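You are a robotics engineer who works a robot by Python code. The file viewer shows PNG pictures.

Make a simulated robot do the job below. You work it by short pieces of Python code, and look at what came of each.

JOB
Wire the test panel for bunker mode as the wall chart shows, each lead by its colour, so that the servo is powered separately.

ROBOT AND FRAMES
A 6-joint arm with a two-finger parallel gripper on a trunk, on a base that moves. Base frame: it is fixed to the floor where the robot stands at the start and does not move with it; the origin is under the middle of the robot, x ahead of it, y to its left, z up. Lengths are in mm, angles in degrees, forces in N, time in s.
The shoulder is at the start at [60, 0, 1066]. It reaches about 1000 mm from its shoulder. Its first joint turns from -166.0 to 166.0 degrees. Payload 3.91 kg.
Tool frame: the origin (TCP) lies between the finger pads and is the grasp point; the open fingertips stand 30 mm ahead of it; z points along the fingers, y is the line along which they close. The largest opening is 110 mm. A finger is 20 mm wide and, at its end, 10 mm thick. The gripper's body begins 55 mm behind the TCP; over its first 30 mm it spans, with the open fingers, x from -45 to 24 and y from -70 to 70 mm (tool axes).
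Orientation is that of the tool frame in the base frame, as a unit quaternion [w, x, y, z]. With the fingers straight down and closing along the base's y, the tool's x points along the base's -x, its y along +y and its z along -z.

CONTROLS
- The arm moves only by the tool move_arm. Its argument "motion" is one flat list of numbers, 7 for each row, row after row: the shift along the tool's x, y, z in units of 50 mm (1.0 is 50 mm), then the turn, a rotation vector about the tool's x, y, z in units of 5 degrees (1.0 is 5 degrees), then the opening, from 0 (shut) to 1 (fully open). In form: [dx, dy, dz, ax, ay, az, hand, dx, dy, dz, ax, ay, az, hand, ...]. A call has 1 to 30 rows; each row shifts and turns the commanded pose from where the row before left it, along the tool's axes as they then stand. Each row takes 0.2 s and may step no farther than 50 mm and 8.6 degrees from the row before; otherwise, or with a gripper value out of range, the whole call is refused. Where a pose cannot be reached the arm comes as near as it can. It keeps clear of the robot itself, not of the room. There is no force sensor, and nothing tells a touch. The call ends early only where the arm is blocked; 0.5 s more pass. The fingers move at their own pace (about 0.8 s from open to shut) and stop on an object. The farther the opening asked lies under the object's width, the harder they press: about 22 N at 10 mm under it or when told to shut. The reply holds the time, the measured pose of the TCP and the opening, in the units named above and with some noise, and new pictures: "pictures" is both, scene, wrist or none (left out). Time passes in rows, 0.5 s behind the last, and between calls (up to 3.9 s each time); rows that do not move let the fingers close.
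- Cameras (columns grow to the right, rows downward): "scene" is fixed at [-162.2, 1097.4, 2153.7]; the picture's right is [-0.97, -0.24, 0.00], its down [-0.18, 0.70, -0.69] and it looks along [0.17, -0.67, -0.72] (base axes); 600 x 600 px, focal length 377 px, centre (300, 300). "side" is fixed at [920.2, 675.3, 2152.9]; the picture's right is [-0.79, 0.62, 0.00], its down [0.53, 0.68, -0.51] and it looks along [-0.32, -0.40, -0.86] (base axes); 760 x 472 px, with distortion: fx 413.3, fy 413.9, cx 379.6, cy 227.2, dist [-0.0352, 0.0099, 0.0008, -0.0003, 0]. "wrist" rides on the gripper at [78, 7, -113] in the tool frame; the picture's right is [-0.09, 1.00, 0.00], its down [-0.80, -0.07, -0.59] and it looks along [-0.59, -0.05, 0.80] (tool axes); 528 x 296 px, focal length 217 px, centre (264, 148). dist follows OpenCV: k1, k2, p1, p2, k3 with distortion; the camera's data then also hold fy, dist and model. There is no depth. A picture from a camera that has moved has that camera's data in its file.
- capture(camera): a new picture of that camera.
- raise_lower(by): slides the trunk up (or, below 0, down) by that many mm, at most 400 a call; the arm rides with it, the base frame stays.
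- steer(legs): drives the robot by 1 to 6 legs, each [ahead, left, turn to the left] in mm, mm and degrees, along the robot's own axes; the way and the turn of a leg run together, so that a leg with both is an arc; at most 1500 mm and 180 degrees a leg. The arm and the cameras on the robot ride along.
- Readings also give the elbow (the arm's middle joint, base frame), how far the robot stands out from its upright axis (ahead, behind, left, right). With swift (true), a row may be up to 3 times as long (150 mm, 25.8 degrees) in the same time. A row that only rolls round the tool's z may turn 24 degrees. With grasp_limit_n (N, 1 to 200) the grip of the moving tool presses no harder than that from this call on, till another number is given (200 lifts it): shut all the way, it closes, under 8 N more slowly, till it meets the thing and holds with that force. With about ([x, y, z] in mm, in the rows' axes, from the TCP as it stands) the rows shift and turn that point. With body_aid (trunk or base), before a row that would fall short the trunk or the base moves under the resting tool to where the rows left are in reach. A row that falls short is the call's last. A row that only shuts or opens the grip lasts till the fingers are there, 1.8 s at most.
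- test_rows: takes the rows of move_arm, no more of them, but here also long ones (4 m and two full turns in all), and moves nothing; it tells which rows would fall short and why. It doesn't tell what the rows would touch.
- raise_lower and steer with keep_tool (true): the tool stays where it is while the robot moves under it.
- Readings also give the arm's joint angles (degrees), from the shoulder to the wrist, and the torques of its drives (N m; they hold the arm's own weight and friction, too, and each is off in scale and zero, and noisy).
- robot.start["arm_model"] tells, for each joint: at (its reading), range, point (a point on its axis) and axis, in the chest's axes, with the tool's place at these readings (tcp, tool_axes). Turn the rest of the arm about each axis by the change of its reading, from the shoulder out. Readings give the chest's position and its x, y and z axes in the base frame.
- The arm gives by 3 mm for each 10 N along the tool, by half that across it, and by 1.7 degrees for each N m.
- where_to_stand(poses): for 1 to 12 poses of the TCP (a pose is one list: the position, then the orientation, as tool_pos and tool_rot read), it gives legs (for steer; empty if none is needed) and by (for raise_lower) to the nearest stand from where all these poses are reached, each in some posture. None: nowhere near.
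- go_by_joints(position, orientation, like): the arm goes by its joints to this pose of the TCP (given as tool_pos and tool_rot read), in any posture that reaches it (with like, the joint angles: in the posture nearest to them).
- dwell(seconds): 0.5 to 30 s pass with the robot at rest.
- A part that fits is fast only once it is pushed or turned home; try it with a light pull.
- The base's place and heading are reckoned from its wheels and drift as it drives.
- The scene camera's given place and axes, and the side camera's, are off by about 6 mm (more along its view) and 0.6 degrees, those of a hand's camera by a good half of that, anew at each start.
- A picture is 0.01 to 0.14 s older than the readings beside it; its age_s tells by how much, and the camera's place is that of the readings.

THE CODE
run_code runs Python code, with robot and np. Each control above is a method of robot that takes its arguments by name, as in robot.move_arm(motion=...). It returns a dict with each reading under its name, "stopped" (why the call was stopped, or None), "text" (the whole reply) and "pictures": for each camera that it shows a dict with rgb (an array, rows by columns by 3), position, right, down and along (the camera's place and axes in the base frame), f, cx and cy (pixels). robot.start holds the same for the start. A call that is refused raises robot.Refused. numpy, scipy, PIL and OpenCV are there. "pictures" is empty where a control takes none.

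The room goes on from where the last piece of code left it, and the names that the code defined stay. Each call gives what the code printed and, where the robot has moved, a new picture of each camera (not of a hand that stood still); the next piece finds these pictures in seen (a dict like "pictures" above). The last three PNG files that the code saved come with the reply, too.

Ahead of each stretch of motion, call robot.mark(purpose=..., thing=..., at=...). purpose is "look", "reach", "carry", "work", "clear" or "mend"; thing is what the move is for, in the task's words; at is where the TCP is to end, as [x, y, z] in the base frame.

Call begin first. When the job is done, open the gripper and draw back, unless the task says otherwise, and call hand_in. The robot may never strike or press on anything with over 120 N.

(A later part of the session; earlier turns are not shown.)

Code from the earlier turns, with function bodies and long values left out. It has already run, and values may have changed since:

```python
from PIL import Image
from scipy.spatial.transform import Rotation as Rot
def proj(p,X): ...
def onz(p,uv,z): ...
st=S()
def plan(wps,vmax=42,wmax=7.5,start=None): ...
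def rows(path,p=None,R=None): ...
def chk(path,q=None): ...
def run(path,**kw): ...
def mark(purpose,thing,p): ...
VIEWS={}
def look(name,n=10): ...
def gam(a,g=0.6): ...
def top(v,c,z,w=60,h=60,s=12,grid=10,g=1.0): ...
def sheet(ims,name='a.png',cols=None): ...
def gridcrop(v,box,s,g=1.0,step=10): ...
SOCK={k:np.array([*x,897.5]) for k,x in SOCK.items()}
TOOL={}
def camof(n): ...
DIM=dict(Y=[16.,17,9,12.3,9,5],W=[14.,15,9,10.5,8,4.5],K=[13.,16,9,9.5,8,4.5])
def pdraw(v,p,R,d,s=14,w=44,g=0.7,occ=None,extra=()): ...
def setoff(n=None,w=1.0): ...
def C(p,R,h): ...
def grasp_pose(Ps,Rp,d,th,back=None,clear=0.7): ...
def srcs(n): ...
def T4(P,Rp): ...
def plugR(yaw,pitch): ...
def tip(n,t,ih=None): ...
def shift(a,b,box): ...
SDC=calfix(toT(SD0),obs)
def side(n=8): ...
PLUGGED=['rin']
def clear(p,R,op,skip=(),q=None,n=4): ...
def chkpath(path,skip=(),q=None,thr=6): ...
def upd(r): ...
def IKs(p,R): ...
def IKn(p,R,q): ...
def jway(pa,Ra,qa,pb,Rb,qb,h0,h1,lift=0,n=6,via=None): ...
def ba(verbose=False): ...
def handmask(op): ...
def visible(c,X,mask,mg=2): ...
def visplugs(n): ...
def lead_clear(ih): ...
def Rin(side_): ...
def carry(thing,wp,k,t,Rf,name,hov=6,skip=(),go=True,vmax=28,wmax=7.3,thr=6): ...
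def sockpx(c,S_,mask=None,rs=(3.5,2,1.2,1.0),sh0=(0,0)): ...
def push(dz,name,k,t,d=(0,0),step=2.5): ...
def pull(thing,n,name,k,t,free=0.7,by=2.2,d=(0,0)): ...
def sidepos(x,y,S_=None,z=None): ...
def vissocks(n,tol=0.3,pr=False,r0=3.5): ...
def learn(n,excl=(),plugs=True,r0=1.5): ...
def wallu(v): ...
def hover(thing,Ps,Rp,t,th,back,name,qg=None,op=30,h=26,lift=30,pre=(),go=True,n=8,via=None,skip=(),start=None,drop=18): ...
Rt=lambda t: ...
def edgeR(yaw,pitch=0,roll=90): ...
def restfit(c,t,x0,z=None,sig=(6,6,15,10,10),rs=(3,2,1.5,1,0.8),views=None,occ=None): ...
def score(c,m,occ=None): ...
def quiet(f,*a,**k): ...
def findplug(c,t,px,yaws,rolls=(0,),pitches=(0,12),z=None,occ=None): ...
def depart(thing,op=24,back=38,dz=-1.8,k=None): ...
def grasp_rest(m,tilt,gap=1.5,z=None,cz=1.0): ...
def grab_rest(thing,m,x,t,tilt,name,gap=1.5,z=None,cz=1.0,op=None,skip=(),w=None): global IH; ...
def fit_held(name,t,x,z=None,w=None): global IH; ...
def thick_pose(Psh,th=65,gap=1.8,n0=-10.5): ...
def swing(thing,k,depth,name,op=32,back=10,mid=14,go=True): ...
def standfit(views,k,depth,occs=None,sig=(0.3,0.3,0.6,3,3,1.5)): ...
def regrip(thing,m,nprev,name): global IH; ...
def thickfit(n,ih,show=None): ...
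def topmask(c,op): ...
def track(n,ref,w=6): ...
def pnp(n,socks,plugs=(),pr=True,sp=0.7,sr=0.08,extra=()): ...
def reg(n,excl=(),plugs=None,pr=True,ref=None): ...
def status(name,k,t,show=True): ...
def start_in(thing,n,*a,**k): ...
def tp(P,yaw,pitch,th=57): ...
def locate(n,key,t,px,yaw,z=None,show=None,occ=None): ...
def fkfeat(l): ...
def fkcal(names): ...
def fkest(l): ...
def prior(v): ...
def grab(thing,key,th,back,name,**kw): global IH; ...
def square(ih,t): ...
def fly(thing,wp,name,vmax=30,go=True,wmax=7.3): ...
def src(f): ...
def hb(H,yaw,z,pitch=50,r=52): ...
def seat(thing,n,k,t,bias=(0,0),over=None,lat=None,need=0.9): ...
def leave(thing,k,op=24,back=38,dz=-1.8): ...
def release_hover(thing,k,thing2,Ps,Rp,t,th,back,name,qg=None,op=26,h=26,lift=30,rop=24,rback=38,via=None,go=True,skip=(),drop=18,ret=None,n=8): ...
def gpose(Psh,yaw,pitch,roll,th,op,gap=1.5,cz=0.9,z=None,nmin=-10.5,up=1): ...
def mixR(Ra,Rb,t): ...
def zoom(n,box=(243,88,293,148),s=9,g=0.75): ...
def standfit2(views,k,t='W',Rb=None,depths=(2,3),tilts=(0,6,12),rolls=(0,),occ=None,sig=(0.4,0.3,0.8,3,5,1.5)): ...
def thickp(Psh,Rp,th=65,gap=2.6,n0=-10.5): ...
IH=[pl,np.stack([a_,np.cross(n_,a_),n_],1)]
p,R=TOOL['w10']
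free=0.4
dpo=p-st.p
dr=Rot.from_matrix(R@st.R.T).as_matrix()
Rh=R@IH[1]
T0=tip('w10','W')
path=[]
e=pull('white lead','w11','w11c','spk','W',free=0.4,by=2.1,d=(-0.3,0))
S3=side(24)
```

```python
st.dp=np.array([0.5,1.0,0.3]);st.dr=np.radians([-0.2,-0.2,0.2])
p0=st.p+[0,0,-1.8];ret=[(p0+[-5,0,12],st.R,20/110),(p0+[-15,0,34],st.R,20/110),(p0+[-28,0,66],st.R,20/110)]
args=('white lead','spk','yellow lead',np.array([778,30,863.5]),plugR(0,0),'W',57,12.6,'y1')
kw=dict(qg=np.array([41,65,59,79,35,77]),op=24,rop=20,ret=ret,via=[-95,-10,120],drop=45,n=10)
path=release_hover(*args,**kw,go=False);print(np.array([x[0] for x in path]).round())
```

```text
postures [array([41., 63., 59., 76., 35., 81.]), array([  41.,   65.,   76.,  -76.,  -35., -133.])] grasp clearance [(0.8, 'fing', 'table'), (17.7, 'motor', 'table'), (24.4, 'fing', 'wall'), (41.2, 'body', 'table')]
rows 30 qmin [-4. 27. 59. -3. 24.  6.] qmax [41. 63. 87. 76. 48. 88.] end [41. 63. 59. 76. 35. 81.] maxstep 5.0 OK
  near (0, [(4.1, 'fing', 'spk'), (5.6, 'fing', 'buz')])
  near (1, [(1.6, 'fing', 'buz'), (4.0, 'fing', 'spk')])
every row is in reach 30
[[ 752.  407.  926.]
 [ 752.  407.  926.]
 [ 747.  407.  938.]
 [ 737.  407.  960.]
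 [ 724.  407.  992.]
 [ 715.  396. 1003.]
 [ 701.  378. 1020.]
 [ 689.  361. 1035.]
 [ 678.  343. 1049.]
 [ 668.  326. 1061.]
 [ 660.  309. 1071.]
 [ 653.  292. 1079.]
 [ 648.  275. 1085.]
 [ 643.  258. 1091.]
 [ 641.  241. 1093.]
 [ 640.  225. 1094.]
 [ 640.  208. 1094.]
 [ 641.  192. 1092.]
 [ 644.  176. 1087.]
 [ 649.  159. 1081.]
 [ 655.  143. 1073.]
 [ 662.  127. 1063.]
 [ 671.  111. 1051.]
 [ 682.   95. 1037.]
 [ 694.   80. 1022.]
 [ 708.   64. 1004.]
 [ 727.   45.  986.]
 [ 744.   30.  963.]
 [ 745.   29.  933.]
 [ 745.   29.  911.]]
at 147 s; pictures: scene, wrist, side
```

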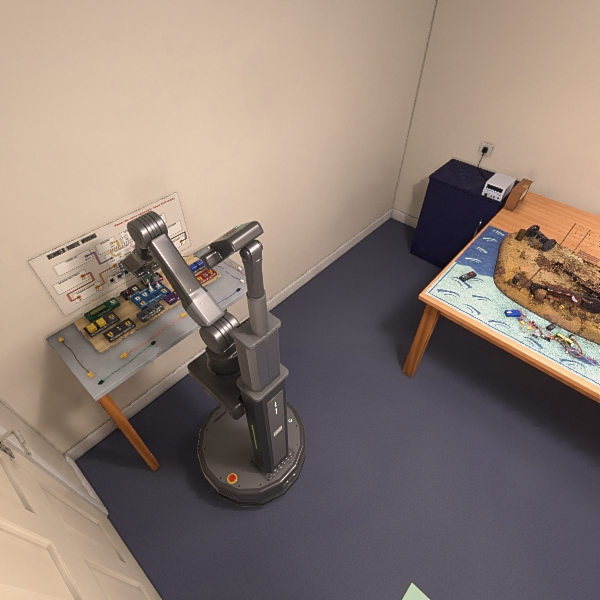

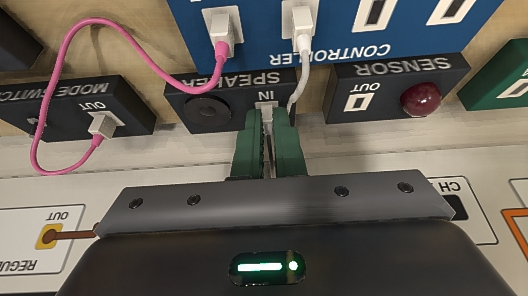

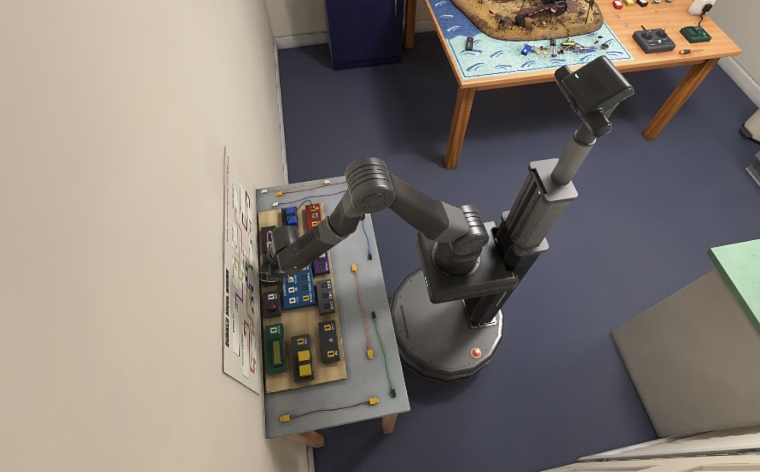

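```python
def release_hover(thing,k,thing2,Ps,Rp,t,th,back,name,qg=None,op=26,h=26,lift=30,rop=24,rback=38,via=None,go=True,skip=(),drop=18,ret=None,n=8,pose=None,thr=6):
    p0=st.p+[0,0,-1.8];z=st.R[:,2];pre=[(p0,st.R,0.0),(p0,st.R,rop/110)]
    ret=[(p0+np.array(d),st.R,rop/110) for d in (ret or [-rback*0.45*z,-rback*z])]
    pg,Rg=pose or grasp_pose(Ps,Rp,DIM[t],th,back=back);cb=C(pg+[0,0,h],Rg,op);s_=IKs(cb[0],cb[1])
    qb=min(s_,key=lambda q:np.abs(q-(st.q if qg is None else qg)).sum());print('postures',[q.round() for q in s_],'grasp clearance',clear(pg,Rg,op,q=qb))
    pa,Ra,ha=ret[-1];w=jway(pa,Ra,IKn(pa,Ra,st.q),cb[0]+[0,0,drop],cb[1],qb,ha,op/110,lift,n,via)
    path=plan(w+[cb],wmax=7.6,start=ret[-1]);full=pre+ret+path;chkpath(full,skip=list(skip)+[k],thr=thr)
    if go:
        tr=robot.test_rows(motion=rows(full[:30]))['text'];print(tr,len(full))
        if tr.startswith('every'):
            mark('clear',thing,ret[-1][0]);run(pre+ret);look(name+'r',8);mark('reach',thing2,cb[0]);run(path);look(name,16);reg(name)
    return full
kw.update(rop=17,ret=[[-5,0,12],[-15,0,34],[-28,0,66]])
path=release_hover(*args,**kw)
c=camof('y1');ims=[];px=proj(c,np.array([773,30,866.]))[0];print(px);locate('y1','yel_f','W',px,0,show=ims);sheet(ims+[Image.fromarray(gam(VIEWS['y1r']['rgb'],.8)).crop((150,0,400,180)).resize((750,540),Image.BICUBIC)])
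```

```text
postures [array([41., 63., 59., 76., 35., 81.]), array([  41.,   65.,   76.,  -76.,  -35., -133.])] grasp clearance [(0.8, 'fing', 'table'), (17.7, 'motor', 'table'), (24.4, 'fing', 'wall'), (41.2, 'body', 'table')]
rows 30 qmin [-4. 27. 59. -3. 24.  6.] qmax [41. 63. 87. 76. 48. 88.] end [41. 63. 59. 76. 35. 81.] maxstep 5.0 OK
  near (0, [(4.1, 'fing', 'spk'), (5.6, 'fing', 'buz')])
  near (1, [(3.1, 'fing', 'buz'), (4.0, 'fing', 'spk')])
every row is in reach 30
t 148.9 p [724.68 407.23 990.3 ] err [ 0.63  0.56 -1.44] rot err [-0.29 -0.31  0.21] op 17.2 q [-4.2 40.  86.1 -3.3 29.   6.3] tq [  0.45 -22.44  -7.38  -0.96  -0.4    0.22] chest [  75.81  445.79 1066.1 ]  
t 155.0 p [747.48  31.42 912.8 ] err [2.29 2.42 1.96] rot err [-0.16 -0.33  0.18] op 23.3 q [40.6 62.2 59.4 76.6 35.  80.4] tq [  0.71 -29.53  -7.79   0.18   0.07   0.23] chest [  75.62  444.67 1065.9 ]  
pnp y1 [0. 0. 0. 0. 0. 0.] [] [] tracked 0 med res None
[271.54 134.78]
yel_f 0.79 [775.69  30.48  -0.05]
at 155 s; pictures: scene, wrist, side, a.png
```

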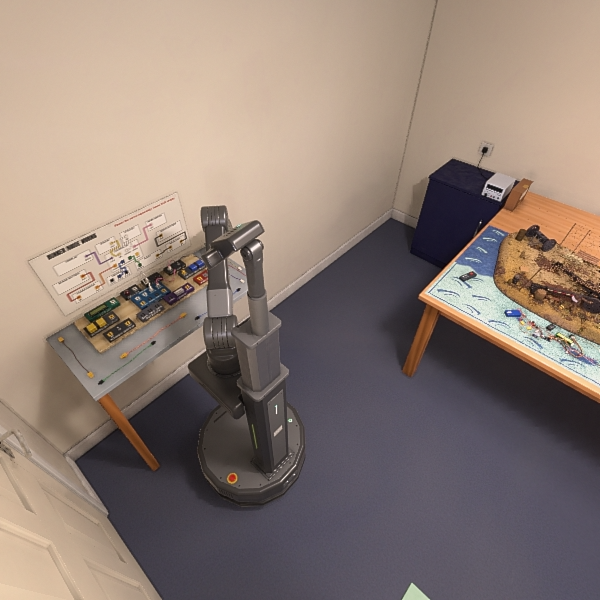

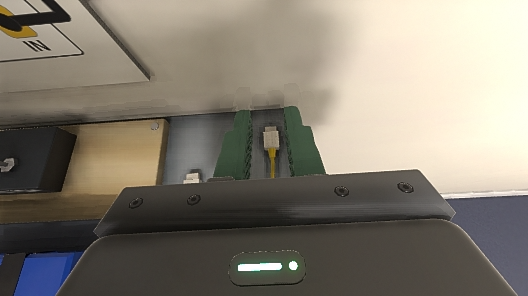

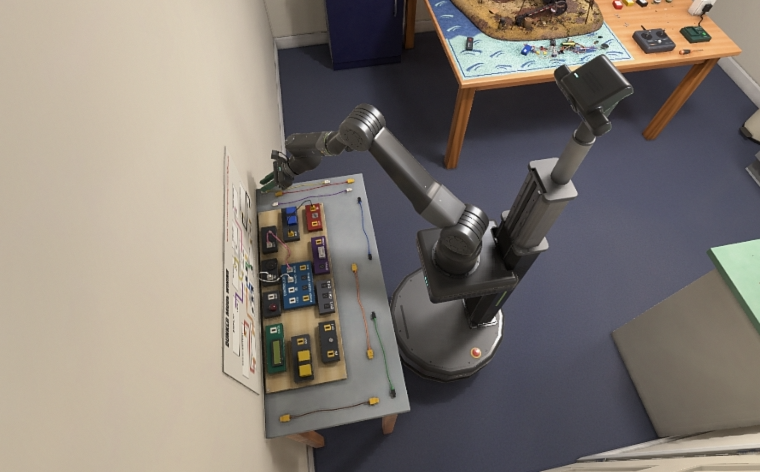

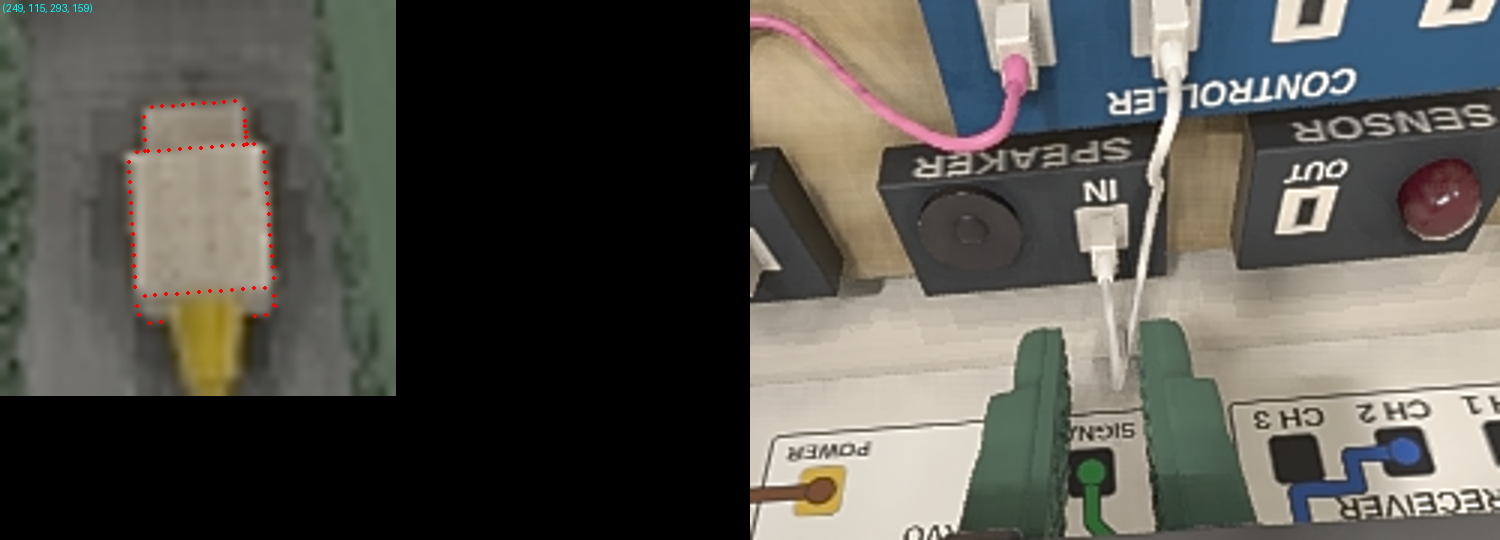

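```python
srcs('y1');setoff('y1');grab('yellow lead','yel_f',57,12.8,'y2',clear_=1.2);IH=square(IH,'W');print(IH)
```

```text
y1 cam [ 0.47 -2.67  0.42 -0.09 -0.06 -0.04] read [-0.18 -0.17  0.55  0.03 -0.05 -0.02] 
    fk [ 0.39  1.35  2.99 -0.13 -0.09  0.07] cmd [-2.47 -2.59 -1.41  0.18  0.29 -0.2 ]
offset [2.47 2.59 1.41] [-0.18 -0.29  0.2 ]
grasp clearance [(1.3, 'fing', 'table'), (18.2, 'motor', 'table'), (26.9, 'fing', 'wall'), (41.7, 'body', 'table')]
rows 5 qmin [41. 63. 59. 77. 35. 77.] qmax [42. 65. 59. 79. 35. 79.] end [42. 65. 59. 79. 35. 77.] maxstep 1.0 OK
t 156.7 p [743.16  28.68 886.1 ] err [2.45 0.75 1.91] rot err [ 0.05 -0.11  0.23] op 12.0 q [41.4 64.7 59.2 79.2 35.1 76.8] tq [  1.06 -29.66  -6.92   0.22   0.18   0.29] chest [  75.57  444.53 1065.9 ]  
true-target [-0.61 -1.41 -0.26]
pnp y2 [0. 0. 0. 0. 0. 0.] [] [] tracked 0 med res None
corner [762.21  29.18   0.88] [-0.61 -1.41 -0.26]
0.57 [775.81  29.2   -2.64] [-0.13 -0.05 39.8 ] [-123.19    2.26 -178.79] finger over shoulder 2.6563125393007216
fit [ 0.47 -0.06 -0.08  3.73  0.39] +- [0.18 0.09 0.31 0.77 0.46] n [93] rms 0.66
[array([-0.13,  0.08, 39.8 ]), array([[ 0.55,  0.  ,  0.84],
       [ 0.  , -1.  ,  0.  ],
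       [ 0.84,  0.  , -0.55]])]
at 157 s; pictures: scene, wrist, side, a.png
```

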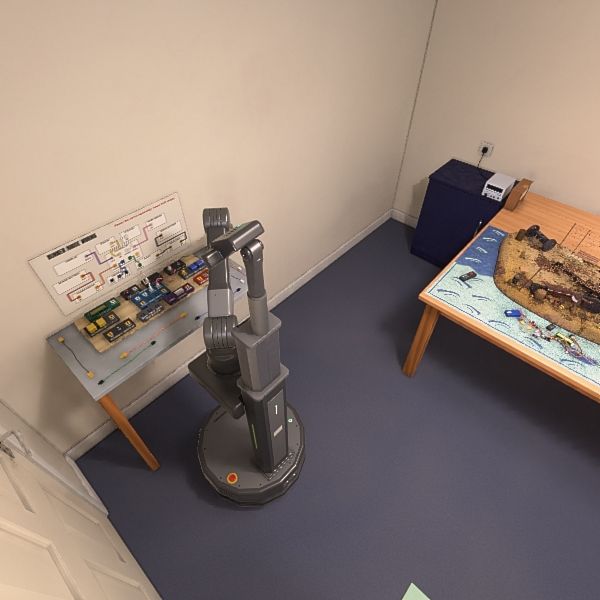

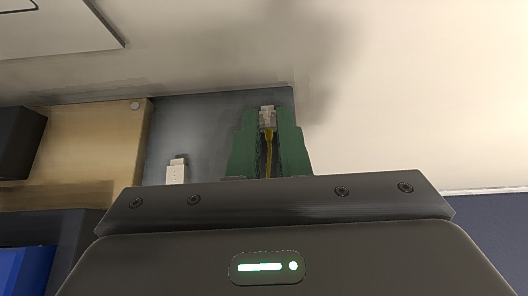

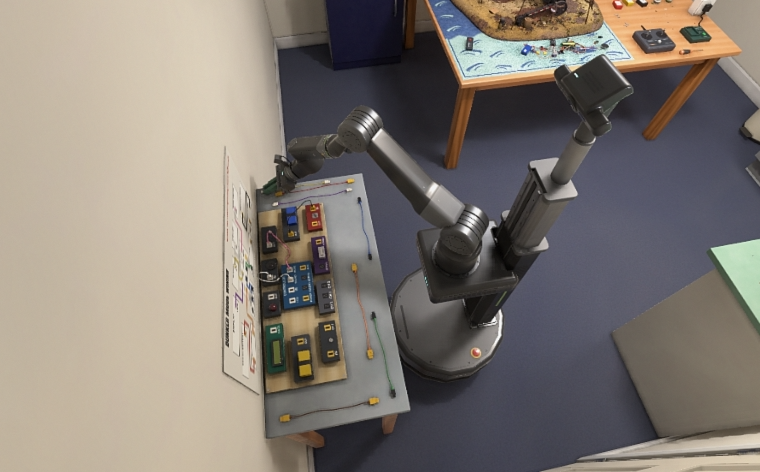

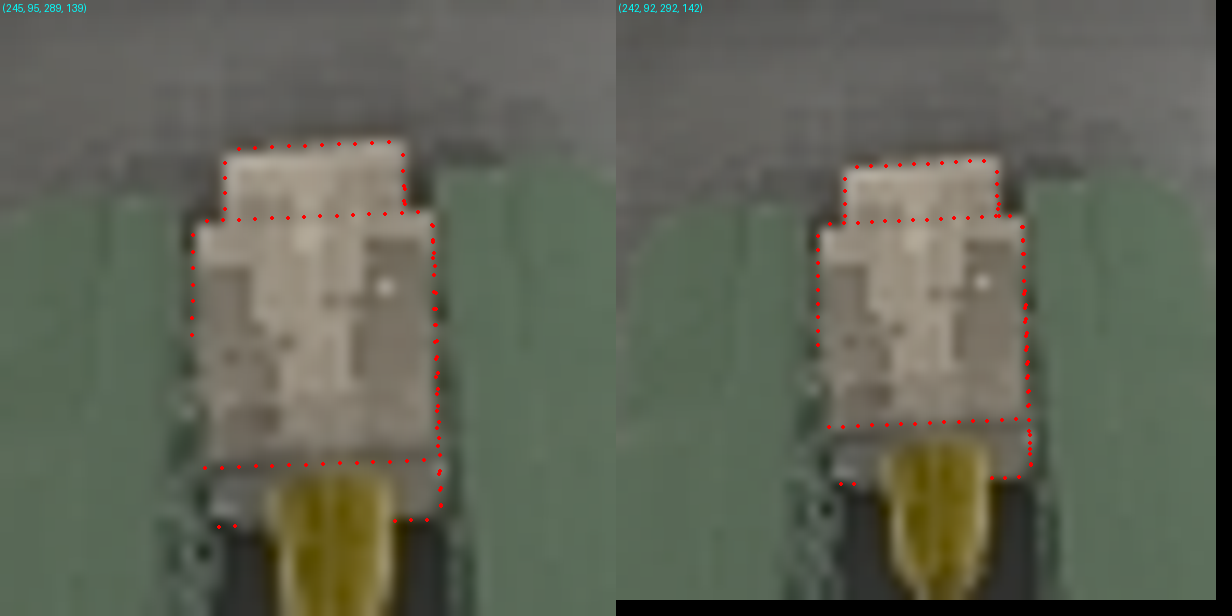

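```python
st.dp=np.array([1.5,1.2,0.8]);st.dr=np.radians([-0.1,-0.2,0.2])
wp=[([772,30,880],plugR(0,2)),([745,31,930],plugR(0,15)),([695,32,995],plugR(0,32)),([625,33,1055],plugR(2,45)),([578,45,1088],plugR(8,50)),hb((513,130),22,1092),hb((511,280),45,1090),hb((509,410),68,1082),hb((508,450),82,1070)]
path=fly('yellow lead',wp,'y3',vmax=34,go=False);print(len(path));print(np.round(chk(path))[::3])
```

```text
rows 25 qmin [-15.  14.  57.   5.  34.  84.] qmax [ 41.  62.  97.  72.  78. 139.] end [-15.  14.  97.   7.  67. 109.] maxstep 18.0 OK
every row is in reach
25
rows 25 qmin [-15.  14.  57.   5.  34.  84.] qmax [ 41.  62.  97.  72.  78. 139.] end [-15.  14.  97.   7.  67. 109.] maxstep 18.0 OK
[[ 41.  62.  60.  72.  34.  84.]
 [ 36.  52.  60.  28.  44. 127.]
 [ 36.  45.  57.  11.  65. 139.]
 [ 37.  38.  60.   5.  78. 132.]
 [ 29.  28.  74.   6.  73. 126.]
 [ 19.  22.  84.   6.  71. 122.]
 [  7.  17.  90.   6.  69. 120.]
 [ -7.  14.  95.   7.  68. 118.]
 [-15.  14.  97.   7.  67. 109.]]
at 157 s; pictures: scene, wrist, side
```

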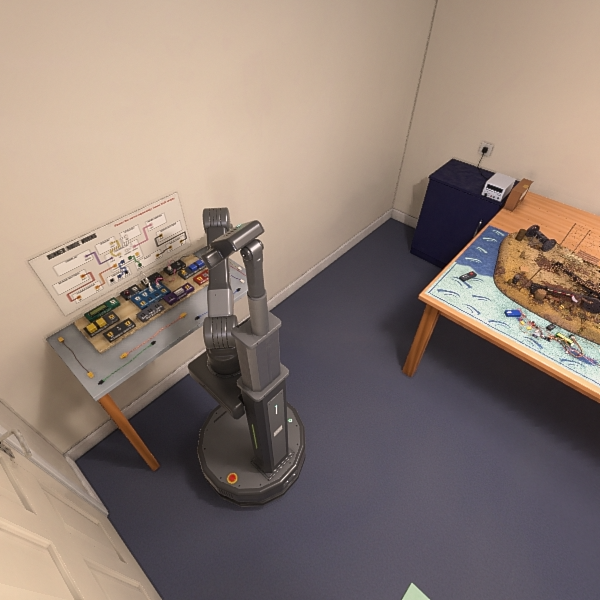

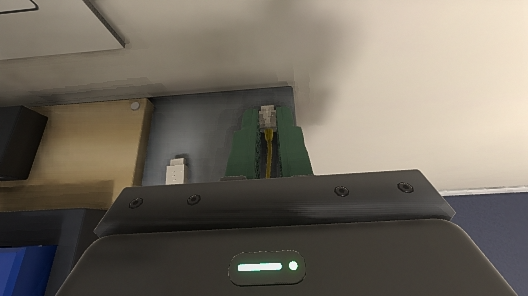

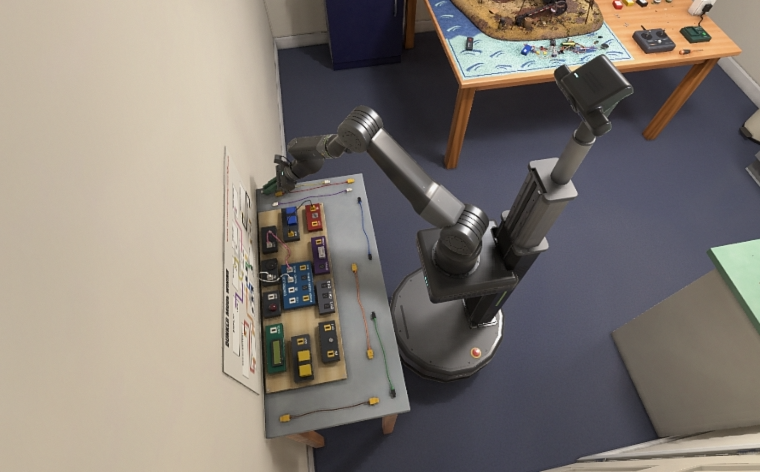

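```python
path=fly('yellow lead',wp,'y3',vmax=31,wmax=6.5);reg('y3')
S4=side(8);X=np.array([508,450,897.]);c=camof('y3');a_=proj(c,X)[0];b_=proj(SDC,X)[0];print(a_,b_)
sheet([gridcrop(c,(230,60,310,140),9,g=0.7),gridcrop(S4,(int(b_[0])-30,int(b_[1])-35,int(b_[0])+30,int(b_[1])+25),12,g=0.7)])
```

```text
rows 28 qmin [-15.  14.  57.   5.  34.  83.] qmax [ 41.  63.  97.  73.  78. 139.] end [-15.  14.  97.   7.  67. 109.] maxstep 15.0 OK
every row is in reach
t 163.4 p [ 513.82  496.88 1108.1 ] err [ 0.79  1.14 -0.63] rot err [ 0.02 -0.02  0.22] op 12.0 q [-15.1  14.2  96.8   7.   66.7 109.6] tq [  0.77 -12.41  -8.45  -0.91  -0.14   0.28] chest [  73.47  446.36 1065.7 ]  
pnp y3 [-0.19 -0.12 -0.41  0.    0.03 -0.01] ['sens', 'lcd', 'ir', 'cpow', 'radio', 'cservo', 'aux', 'ch1', 'ch2', 'ch3', 'sig', 'spow'] [] tracked 0 med res 0.33
[270.65 106.17] [347.74 274.87]
at 164 s; pictures: scene, wrist, side, a.png
```

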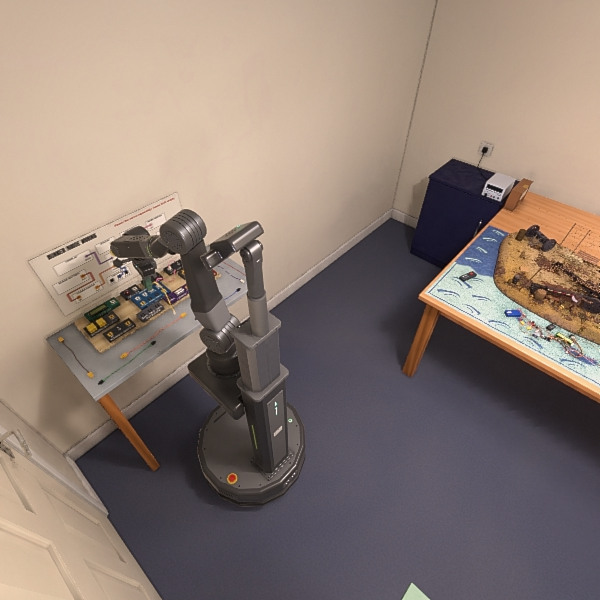

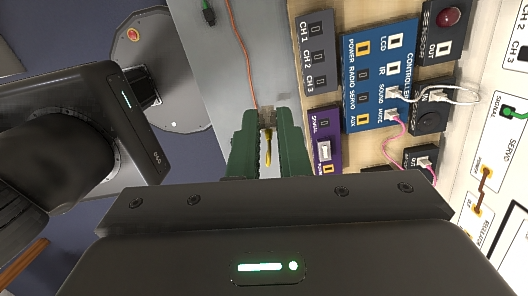

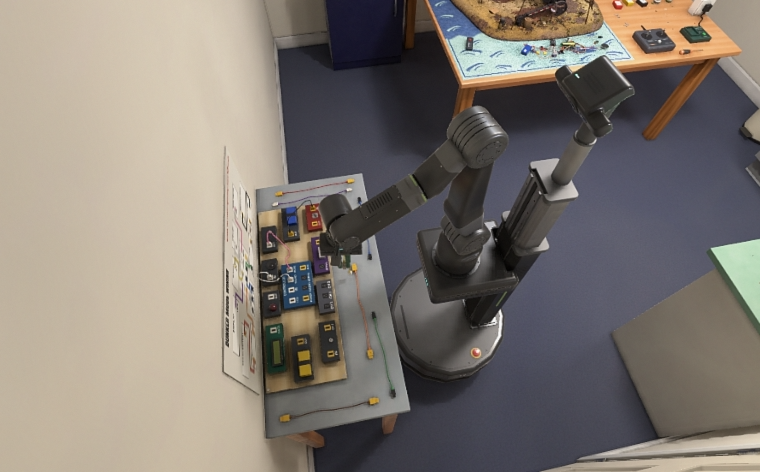

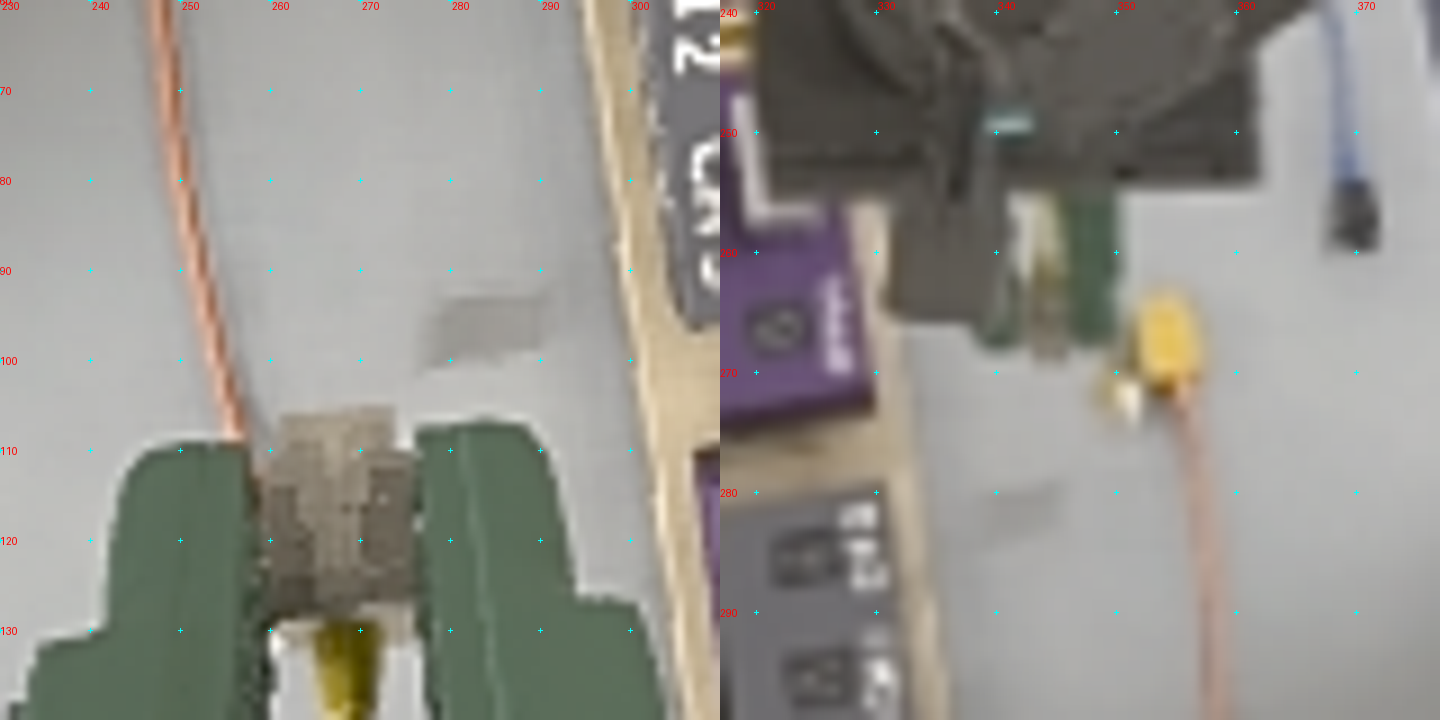

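```python
print(onz(SDC,(350.3,272),897))
st.dp=np.array([1.6,1.6,-0.7]);st.dr=np.radians([-0.05,-0.1,0.28])
wp=[hb((514,463),89,1058),hb((532,466),89,1041),hb((572,465),89,1016,53),([628,497,978],plugR(89,65)),([676,476,943],plugR(89,83))]
path=carry('yellow lead',wp,'ir','W',Rin(1),'y4',hov=7,vmax=24)
sheet([gridcrop(camof('y4'),(20,70,150,150),9,g=0.8)],'b.png')
```

```text
[498.03 441.3  897.  ]
rows 13 qmin [-21.  15.  77. -34.  61. 104.] qmax [-16.  54.  97.   7.  67. 130.] end [-21.  54.  77. -34.  66. 130.] maxstep 8.0 OK
every row is in reach
t 167.1 p [697.15 486.57 937.7 ] err [ 1.91  1.81 -0.27] rot err [-0.45 -0.27  0.04] op 12.0 q [-21.5  54.2  77.  -34.2  66.3 130.5] tq [  1.46 -26.48  -5.81  -1.07   0.29   0.19] chest [  74.56  447.73 1065.4 ]  
pnp y4 [-0.14  0.36 -0.36 -0.01  0.05 -0.  ] ['sens', 'lcd', 'ir', 'cpow', 'radio', 'cservo', 'ch1', 'ch2', 'ch3'] ['org_r'] tracked 0 med res 0.09
tip [0.29 0.03 7.33]
y4 cam [ 1.39 -0.69  1.21  0.01 -0.07  0.02] read [ 0.09 -0.07  0.24 -0.03  0.03 -0.06] 
    fk [-0.32 -1.11  2.86  0.06 -0.18  0.06] cmd [-1.82 -1.88  0.51  0.42  0.31 -0.09]
at 168 s; pictures: scene, wrist, side, a.png, b.png
```

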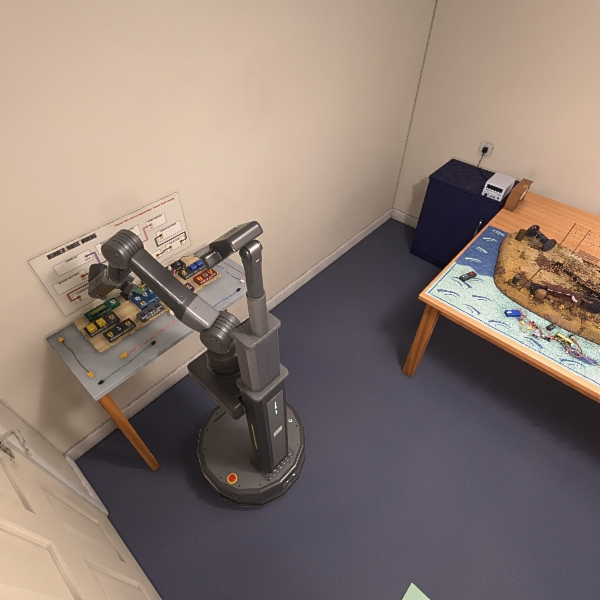

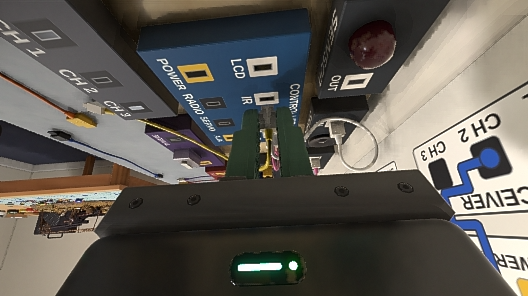

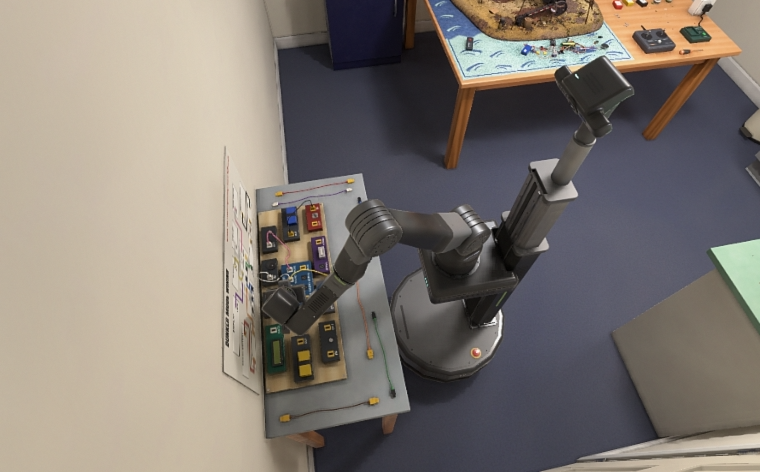

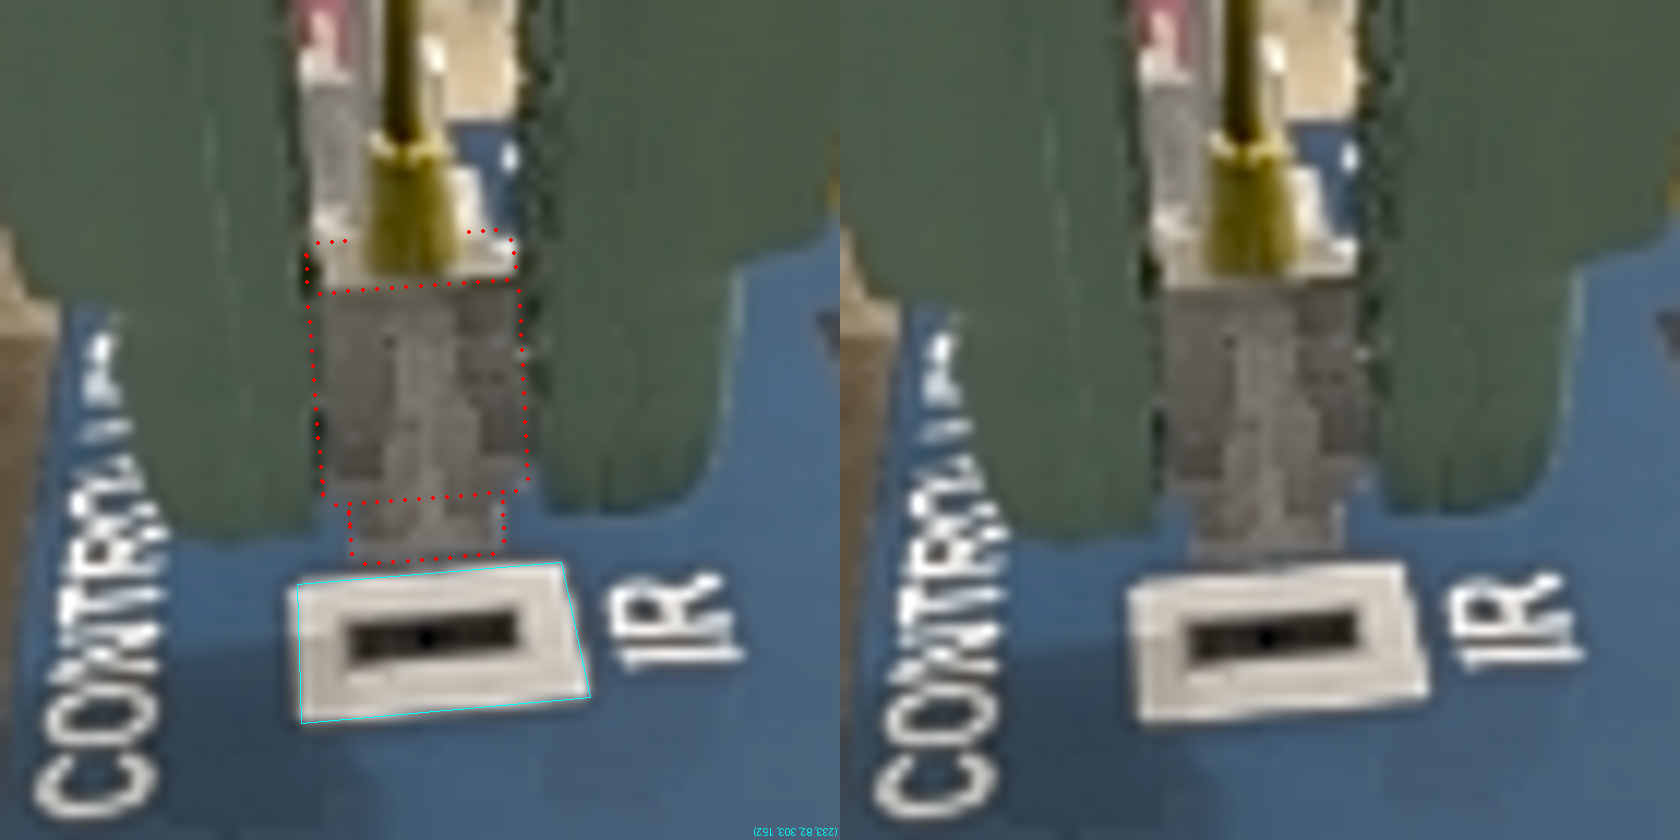

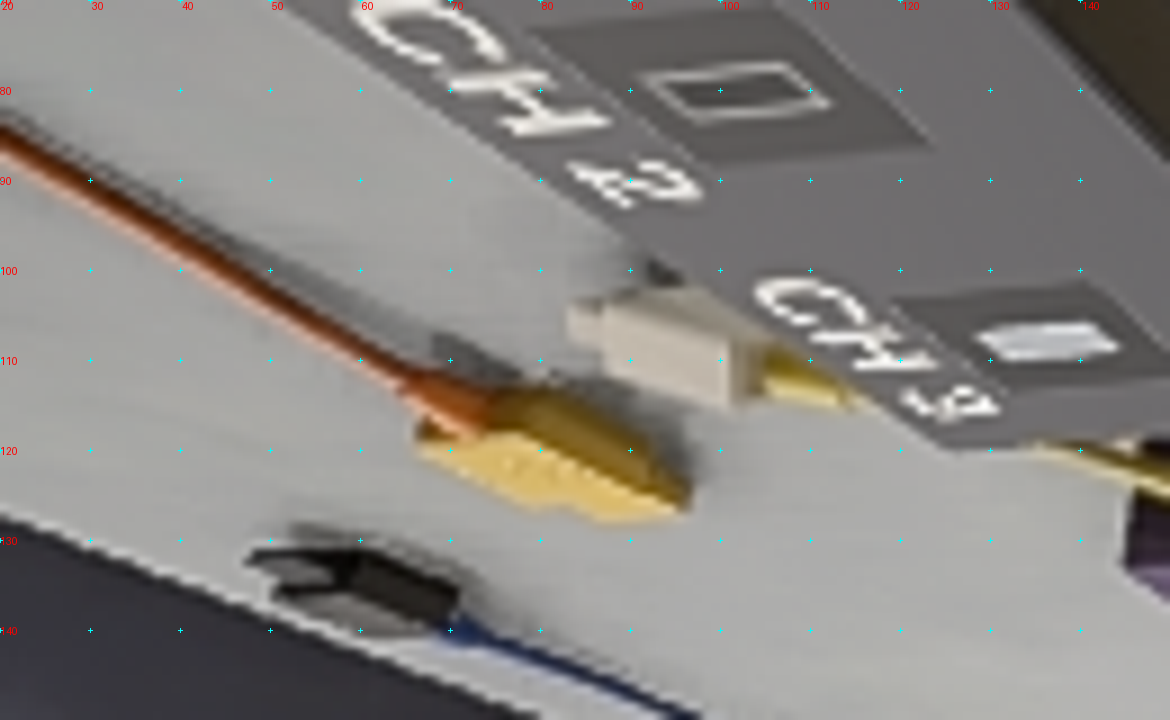

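```python
def seat(thing,n,k,t,bias=(0,0),over=None,lat=None,need=0.8,box=(261,124,276,142)):
    """start the tongue, then press home if it has entered"""
    L=DIM[t][4];p,R=TOOL[n];free=(p-st.p)[2];st.free=free
    e=start_in(thing,n,k,t,n+'a',bias,depth=3.8);s_=shift(n,n+'a',box);print('plug in hand',s_)
    if np.abs(s_[0]).max()>1.3 or s_[1]<0.45:print('SLIPPED?');return False
    if e[2]>-need:print('NOT IN');return False
    p,R=TOOL[n+'a'];lag=(p-st.p)[2]-free;over=over or (6.5 if t=='Y' else 6.0)
    zt=st.R[:2,2]/np.linalg.norm(st.R[:2,2]);d=0.5*zt if lat is None else lat
    e=push(L+e[2]+over-lag,n+'b',k,t,d=d);s_=shift(n+'a',n+'b',box);print('plug in hand',s_)
    if e[2]>-L+0.35 or np.abs(s_[0]).max()>1.0:print('NOT HOME');return False
    e=pull(thing,n+'b',n+'c',k,t,free=free,by=2.0,d=-np.array(d))
    if e[2]<-L+0.45:PLUGGED.append(k);print('HOME');st.ref=None;return True
    print('LOOSE?');return False
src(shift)
seat('yellow lead','y4','ir','W')
```

```text
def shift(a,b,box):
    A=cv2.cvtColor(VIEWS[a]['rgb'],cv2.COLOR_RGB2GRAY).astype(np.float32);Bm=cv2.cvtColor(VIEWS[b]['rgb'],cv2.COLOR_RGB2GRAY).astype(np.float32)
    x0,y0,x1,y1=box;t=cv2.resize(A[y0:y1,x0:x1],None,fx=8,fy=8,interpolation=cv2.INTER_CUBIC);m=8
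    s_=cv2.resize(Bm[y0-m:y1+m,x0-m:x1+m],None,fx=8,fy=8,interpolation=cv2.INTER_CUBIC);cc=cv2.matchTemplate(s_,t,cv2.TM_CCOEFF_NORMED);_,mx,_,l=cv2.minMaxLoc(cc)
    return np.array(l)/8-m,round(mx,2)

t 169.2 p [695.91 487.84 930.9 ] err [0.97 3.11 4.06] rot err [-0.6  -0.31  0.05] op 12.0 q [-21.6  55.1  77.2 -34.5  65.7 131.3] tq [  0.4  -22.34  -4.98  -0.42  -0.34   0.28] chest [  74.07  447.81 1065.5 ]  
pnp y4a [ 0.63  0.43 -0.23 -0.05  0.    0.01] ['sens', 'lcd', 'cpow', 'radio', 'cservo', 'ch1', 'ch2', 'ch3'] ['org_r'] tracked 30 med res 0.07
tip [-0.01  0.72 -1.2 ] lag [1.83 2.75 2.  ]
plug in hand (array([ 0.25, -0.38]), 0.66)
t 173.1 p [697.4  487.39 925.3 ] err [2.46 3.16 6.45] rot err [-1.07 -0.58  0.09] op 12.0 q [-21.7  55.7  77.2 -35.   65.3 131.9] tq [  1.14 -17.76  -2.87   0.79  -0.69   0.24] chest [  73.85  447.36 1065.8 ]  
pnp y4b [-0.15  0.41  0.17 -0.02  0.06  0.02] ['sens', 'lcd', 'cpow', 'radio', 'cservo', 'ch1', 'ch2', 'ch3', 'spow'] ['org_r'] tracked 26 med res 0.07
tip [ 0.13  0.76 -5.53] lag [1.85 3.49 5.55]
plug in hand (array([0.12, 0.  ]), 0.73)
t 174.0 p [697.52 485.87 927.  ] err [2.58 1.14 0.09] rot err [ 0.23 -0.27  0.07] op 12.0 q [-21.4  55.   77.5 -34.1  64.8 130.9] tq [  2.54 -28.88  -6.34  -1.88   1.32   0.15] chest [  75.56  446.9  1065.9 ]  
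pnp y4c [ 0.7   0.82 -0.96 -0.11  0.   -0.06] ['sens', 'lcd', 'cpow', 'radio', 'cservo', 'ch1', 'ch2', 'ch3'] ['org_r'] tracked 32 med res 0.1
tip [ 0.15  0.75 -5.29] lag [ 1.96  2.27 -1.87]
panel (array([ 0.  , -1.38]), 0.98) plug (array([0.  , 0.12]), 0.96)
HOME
at 174 s; pictures: scene, wrist, side, a.png
```

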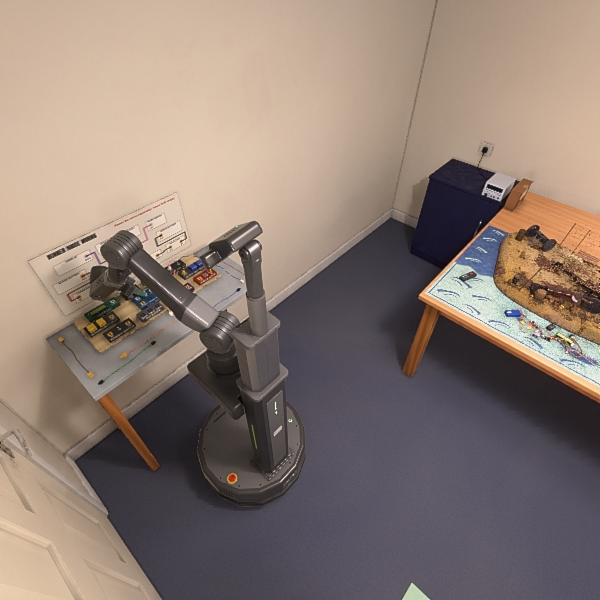

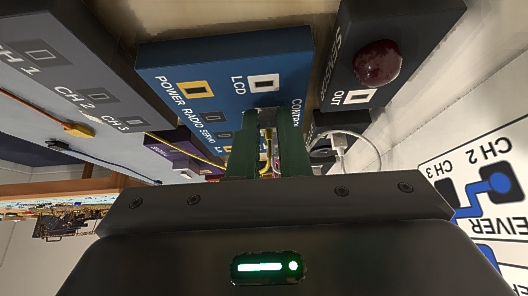

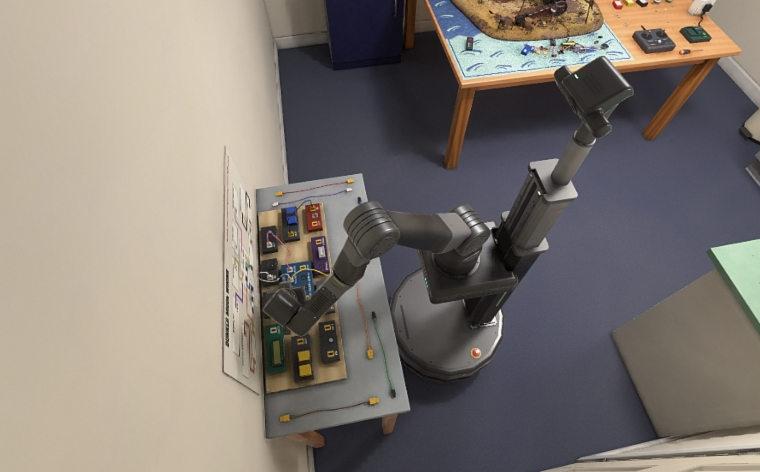

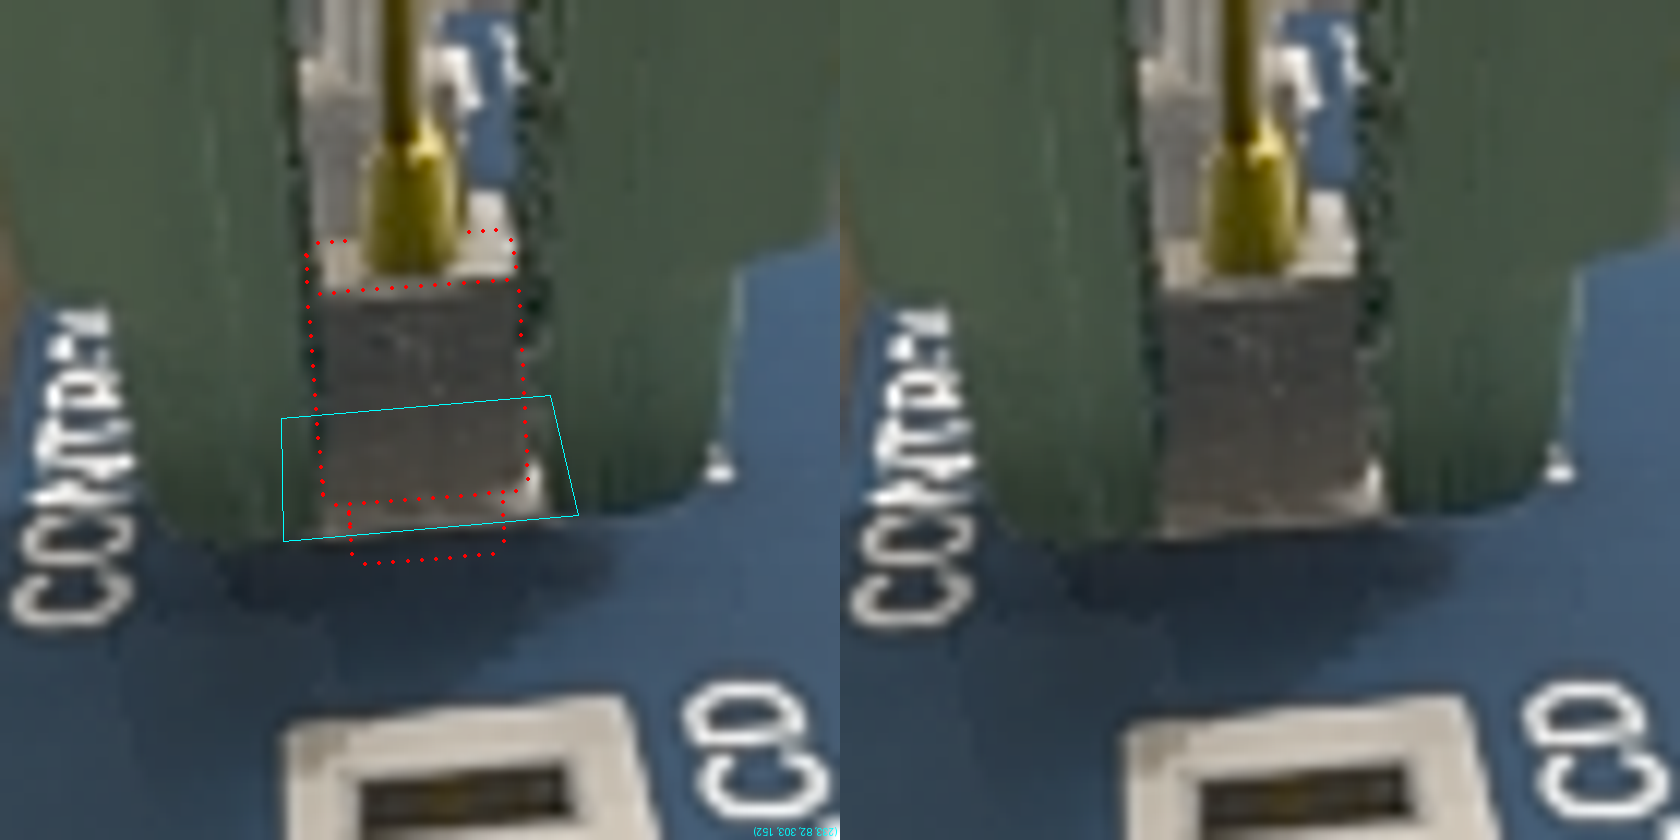

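```python
ims=[]
c=camof('y4');occ=lambda X:proj(c,X)[:,1]<100+(proj(c,X)[:,0]-93)*0.68
x,m=findplug(c,'W',(95,108),(150,165,180),rolls=(100,120,140),pitches=(12,25),occ=occ);ims.append(pdraw(c,*m,s=12,w=60))
c=camof('y4c');ims.append(pdraw(c,*m,s=12,w=60));sheet(ims)
```

```text
0.66 [520.22 439.4  172.44  19.07 144.39]
0.66 [520.42 439.58 172.76  18.98 143.71]
0.66 [520.13 439.3  172.42  19.17 144.75]
at 174 s; pictures: a.png
```

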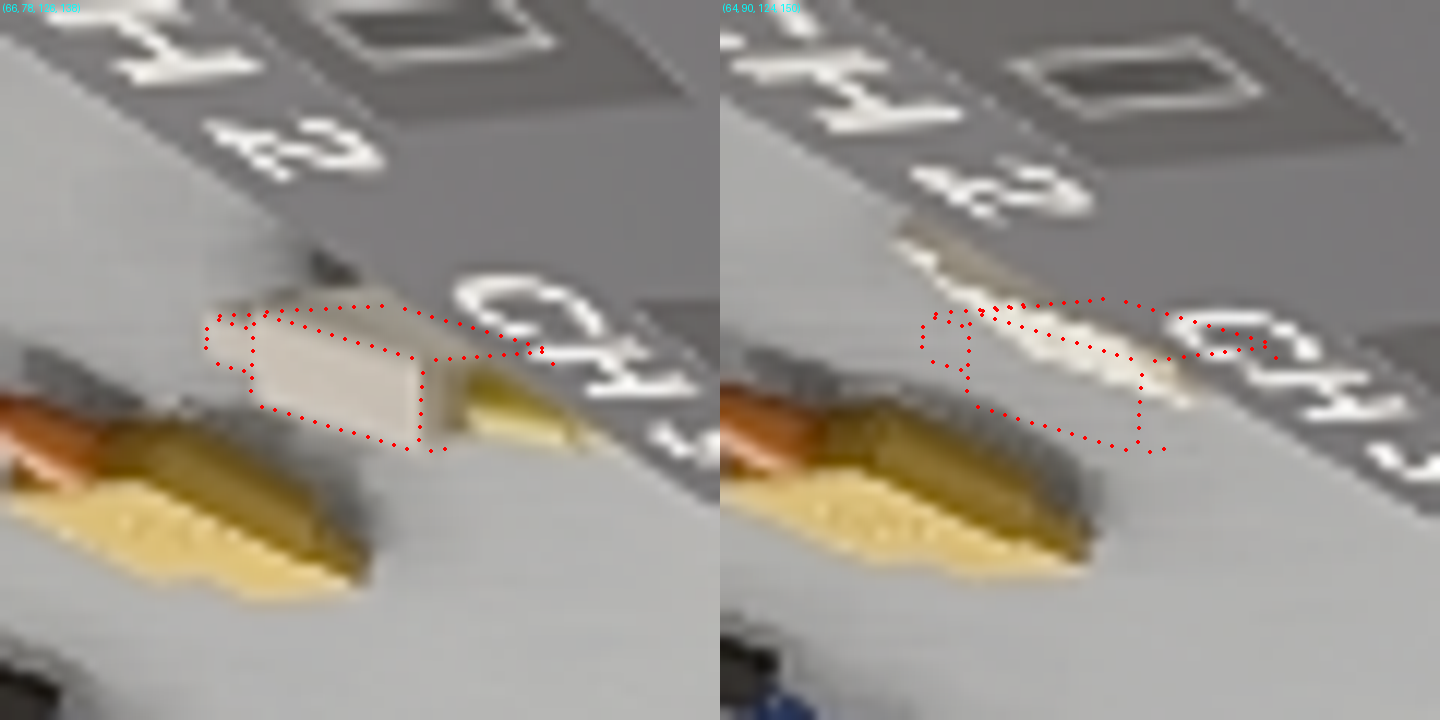

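```python
st.dp=np.array([0.5,0.6,0.0]);st.dr=np.radians([-0.15,-0.2,-0.1])
path=release_hover('yellow lead','ir','yellow lead',np.array([518,441,867.]),plugR(168,0),'W',38,12,'y5',h=46,lift=45,thr=3)
c=camof('y5');sheet([gridcrop(c,(235,105,300,170),13,g=0.9)])
```

```text
postures [array([-4., 50., 81.,  9., 86., 11.])] grasp clearance [(4.3, 'fing', 'table'), (8.6, 'fing', 'rx'), (12.4, 'fing', 'board'), (14.1, 'fing', 'srv')]
rows 19 qmin [-23.  46.  74. -34.  65.  11.] qmax [ -4.  55.  81.   9.  89. 131.] end [-4. 50. 81.  9. 86. 11.] maxstep 10.0 OK
every row is in reach 19
t 175.6 p [696.3  507.85 958.3 ] err [0.9  2.36 1.36] rot err [-0.14 -0.39  0.28] op 23.9 q [-23.6  52.9  75.3 -32.7  69.5 130.1] tq [  1.36 -25.62  -6.68  -1.12   0.37   0.16] chest [  74.28  446.11 1066.  ]  
t 179.0 p [541.04 436.06 939.9 ] err [1.45 0.35 0.19] rot err [ 0.09 -0.29 -0.11] op 25.3 q [-4.2 49.4 81.3  9.4 86.2 11.2] tq [  1.2  -23.58  -5.08  -0.57   0.56   0.2 ] chest [  74.55  446.03 1067.  ]  
pnp y5 [ 0.14  0.03  0.   -0.15  0.01  0.01] ['swout', 'rout'] ['org_r', 'blu_l'] tracked 0 med res 0.14
at 179 s; pictures: scene, wrist, side, a.png
```

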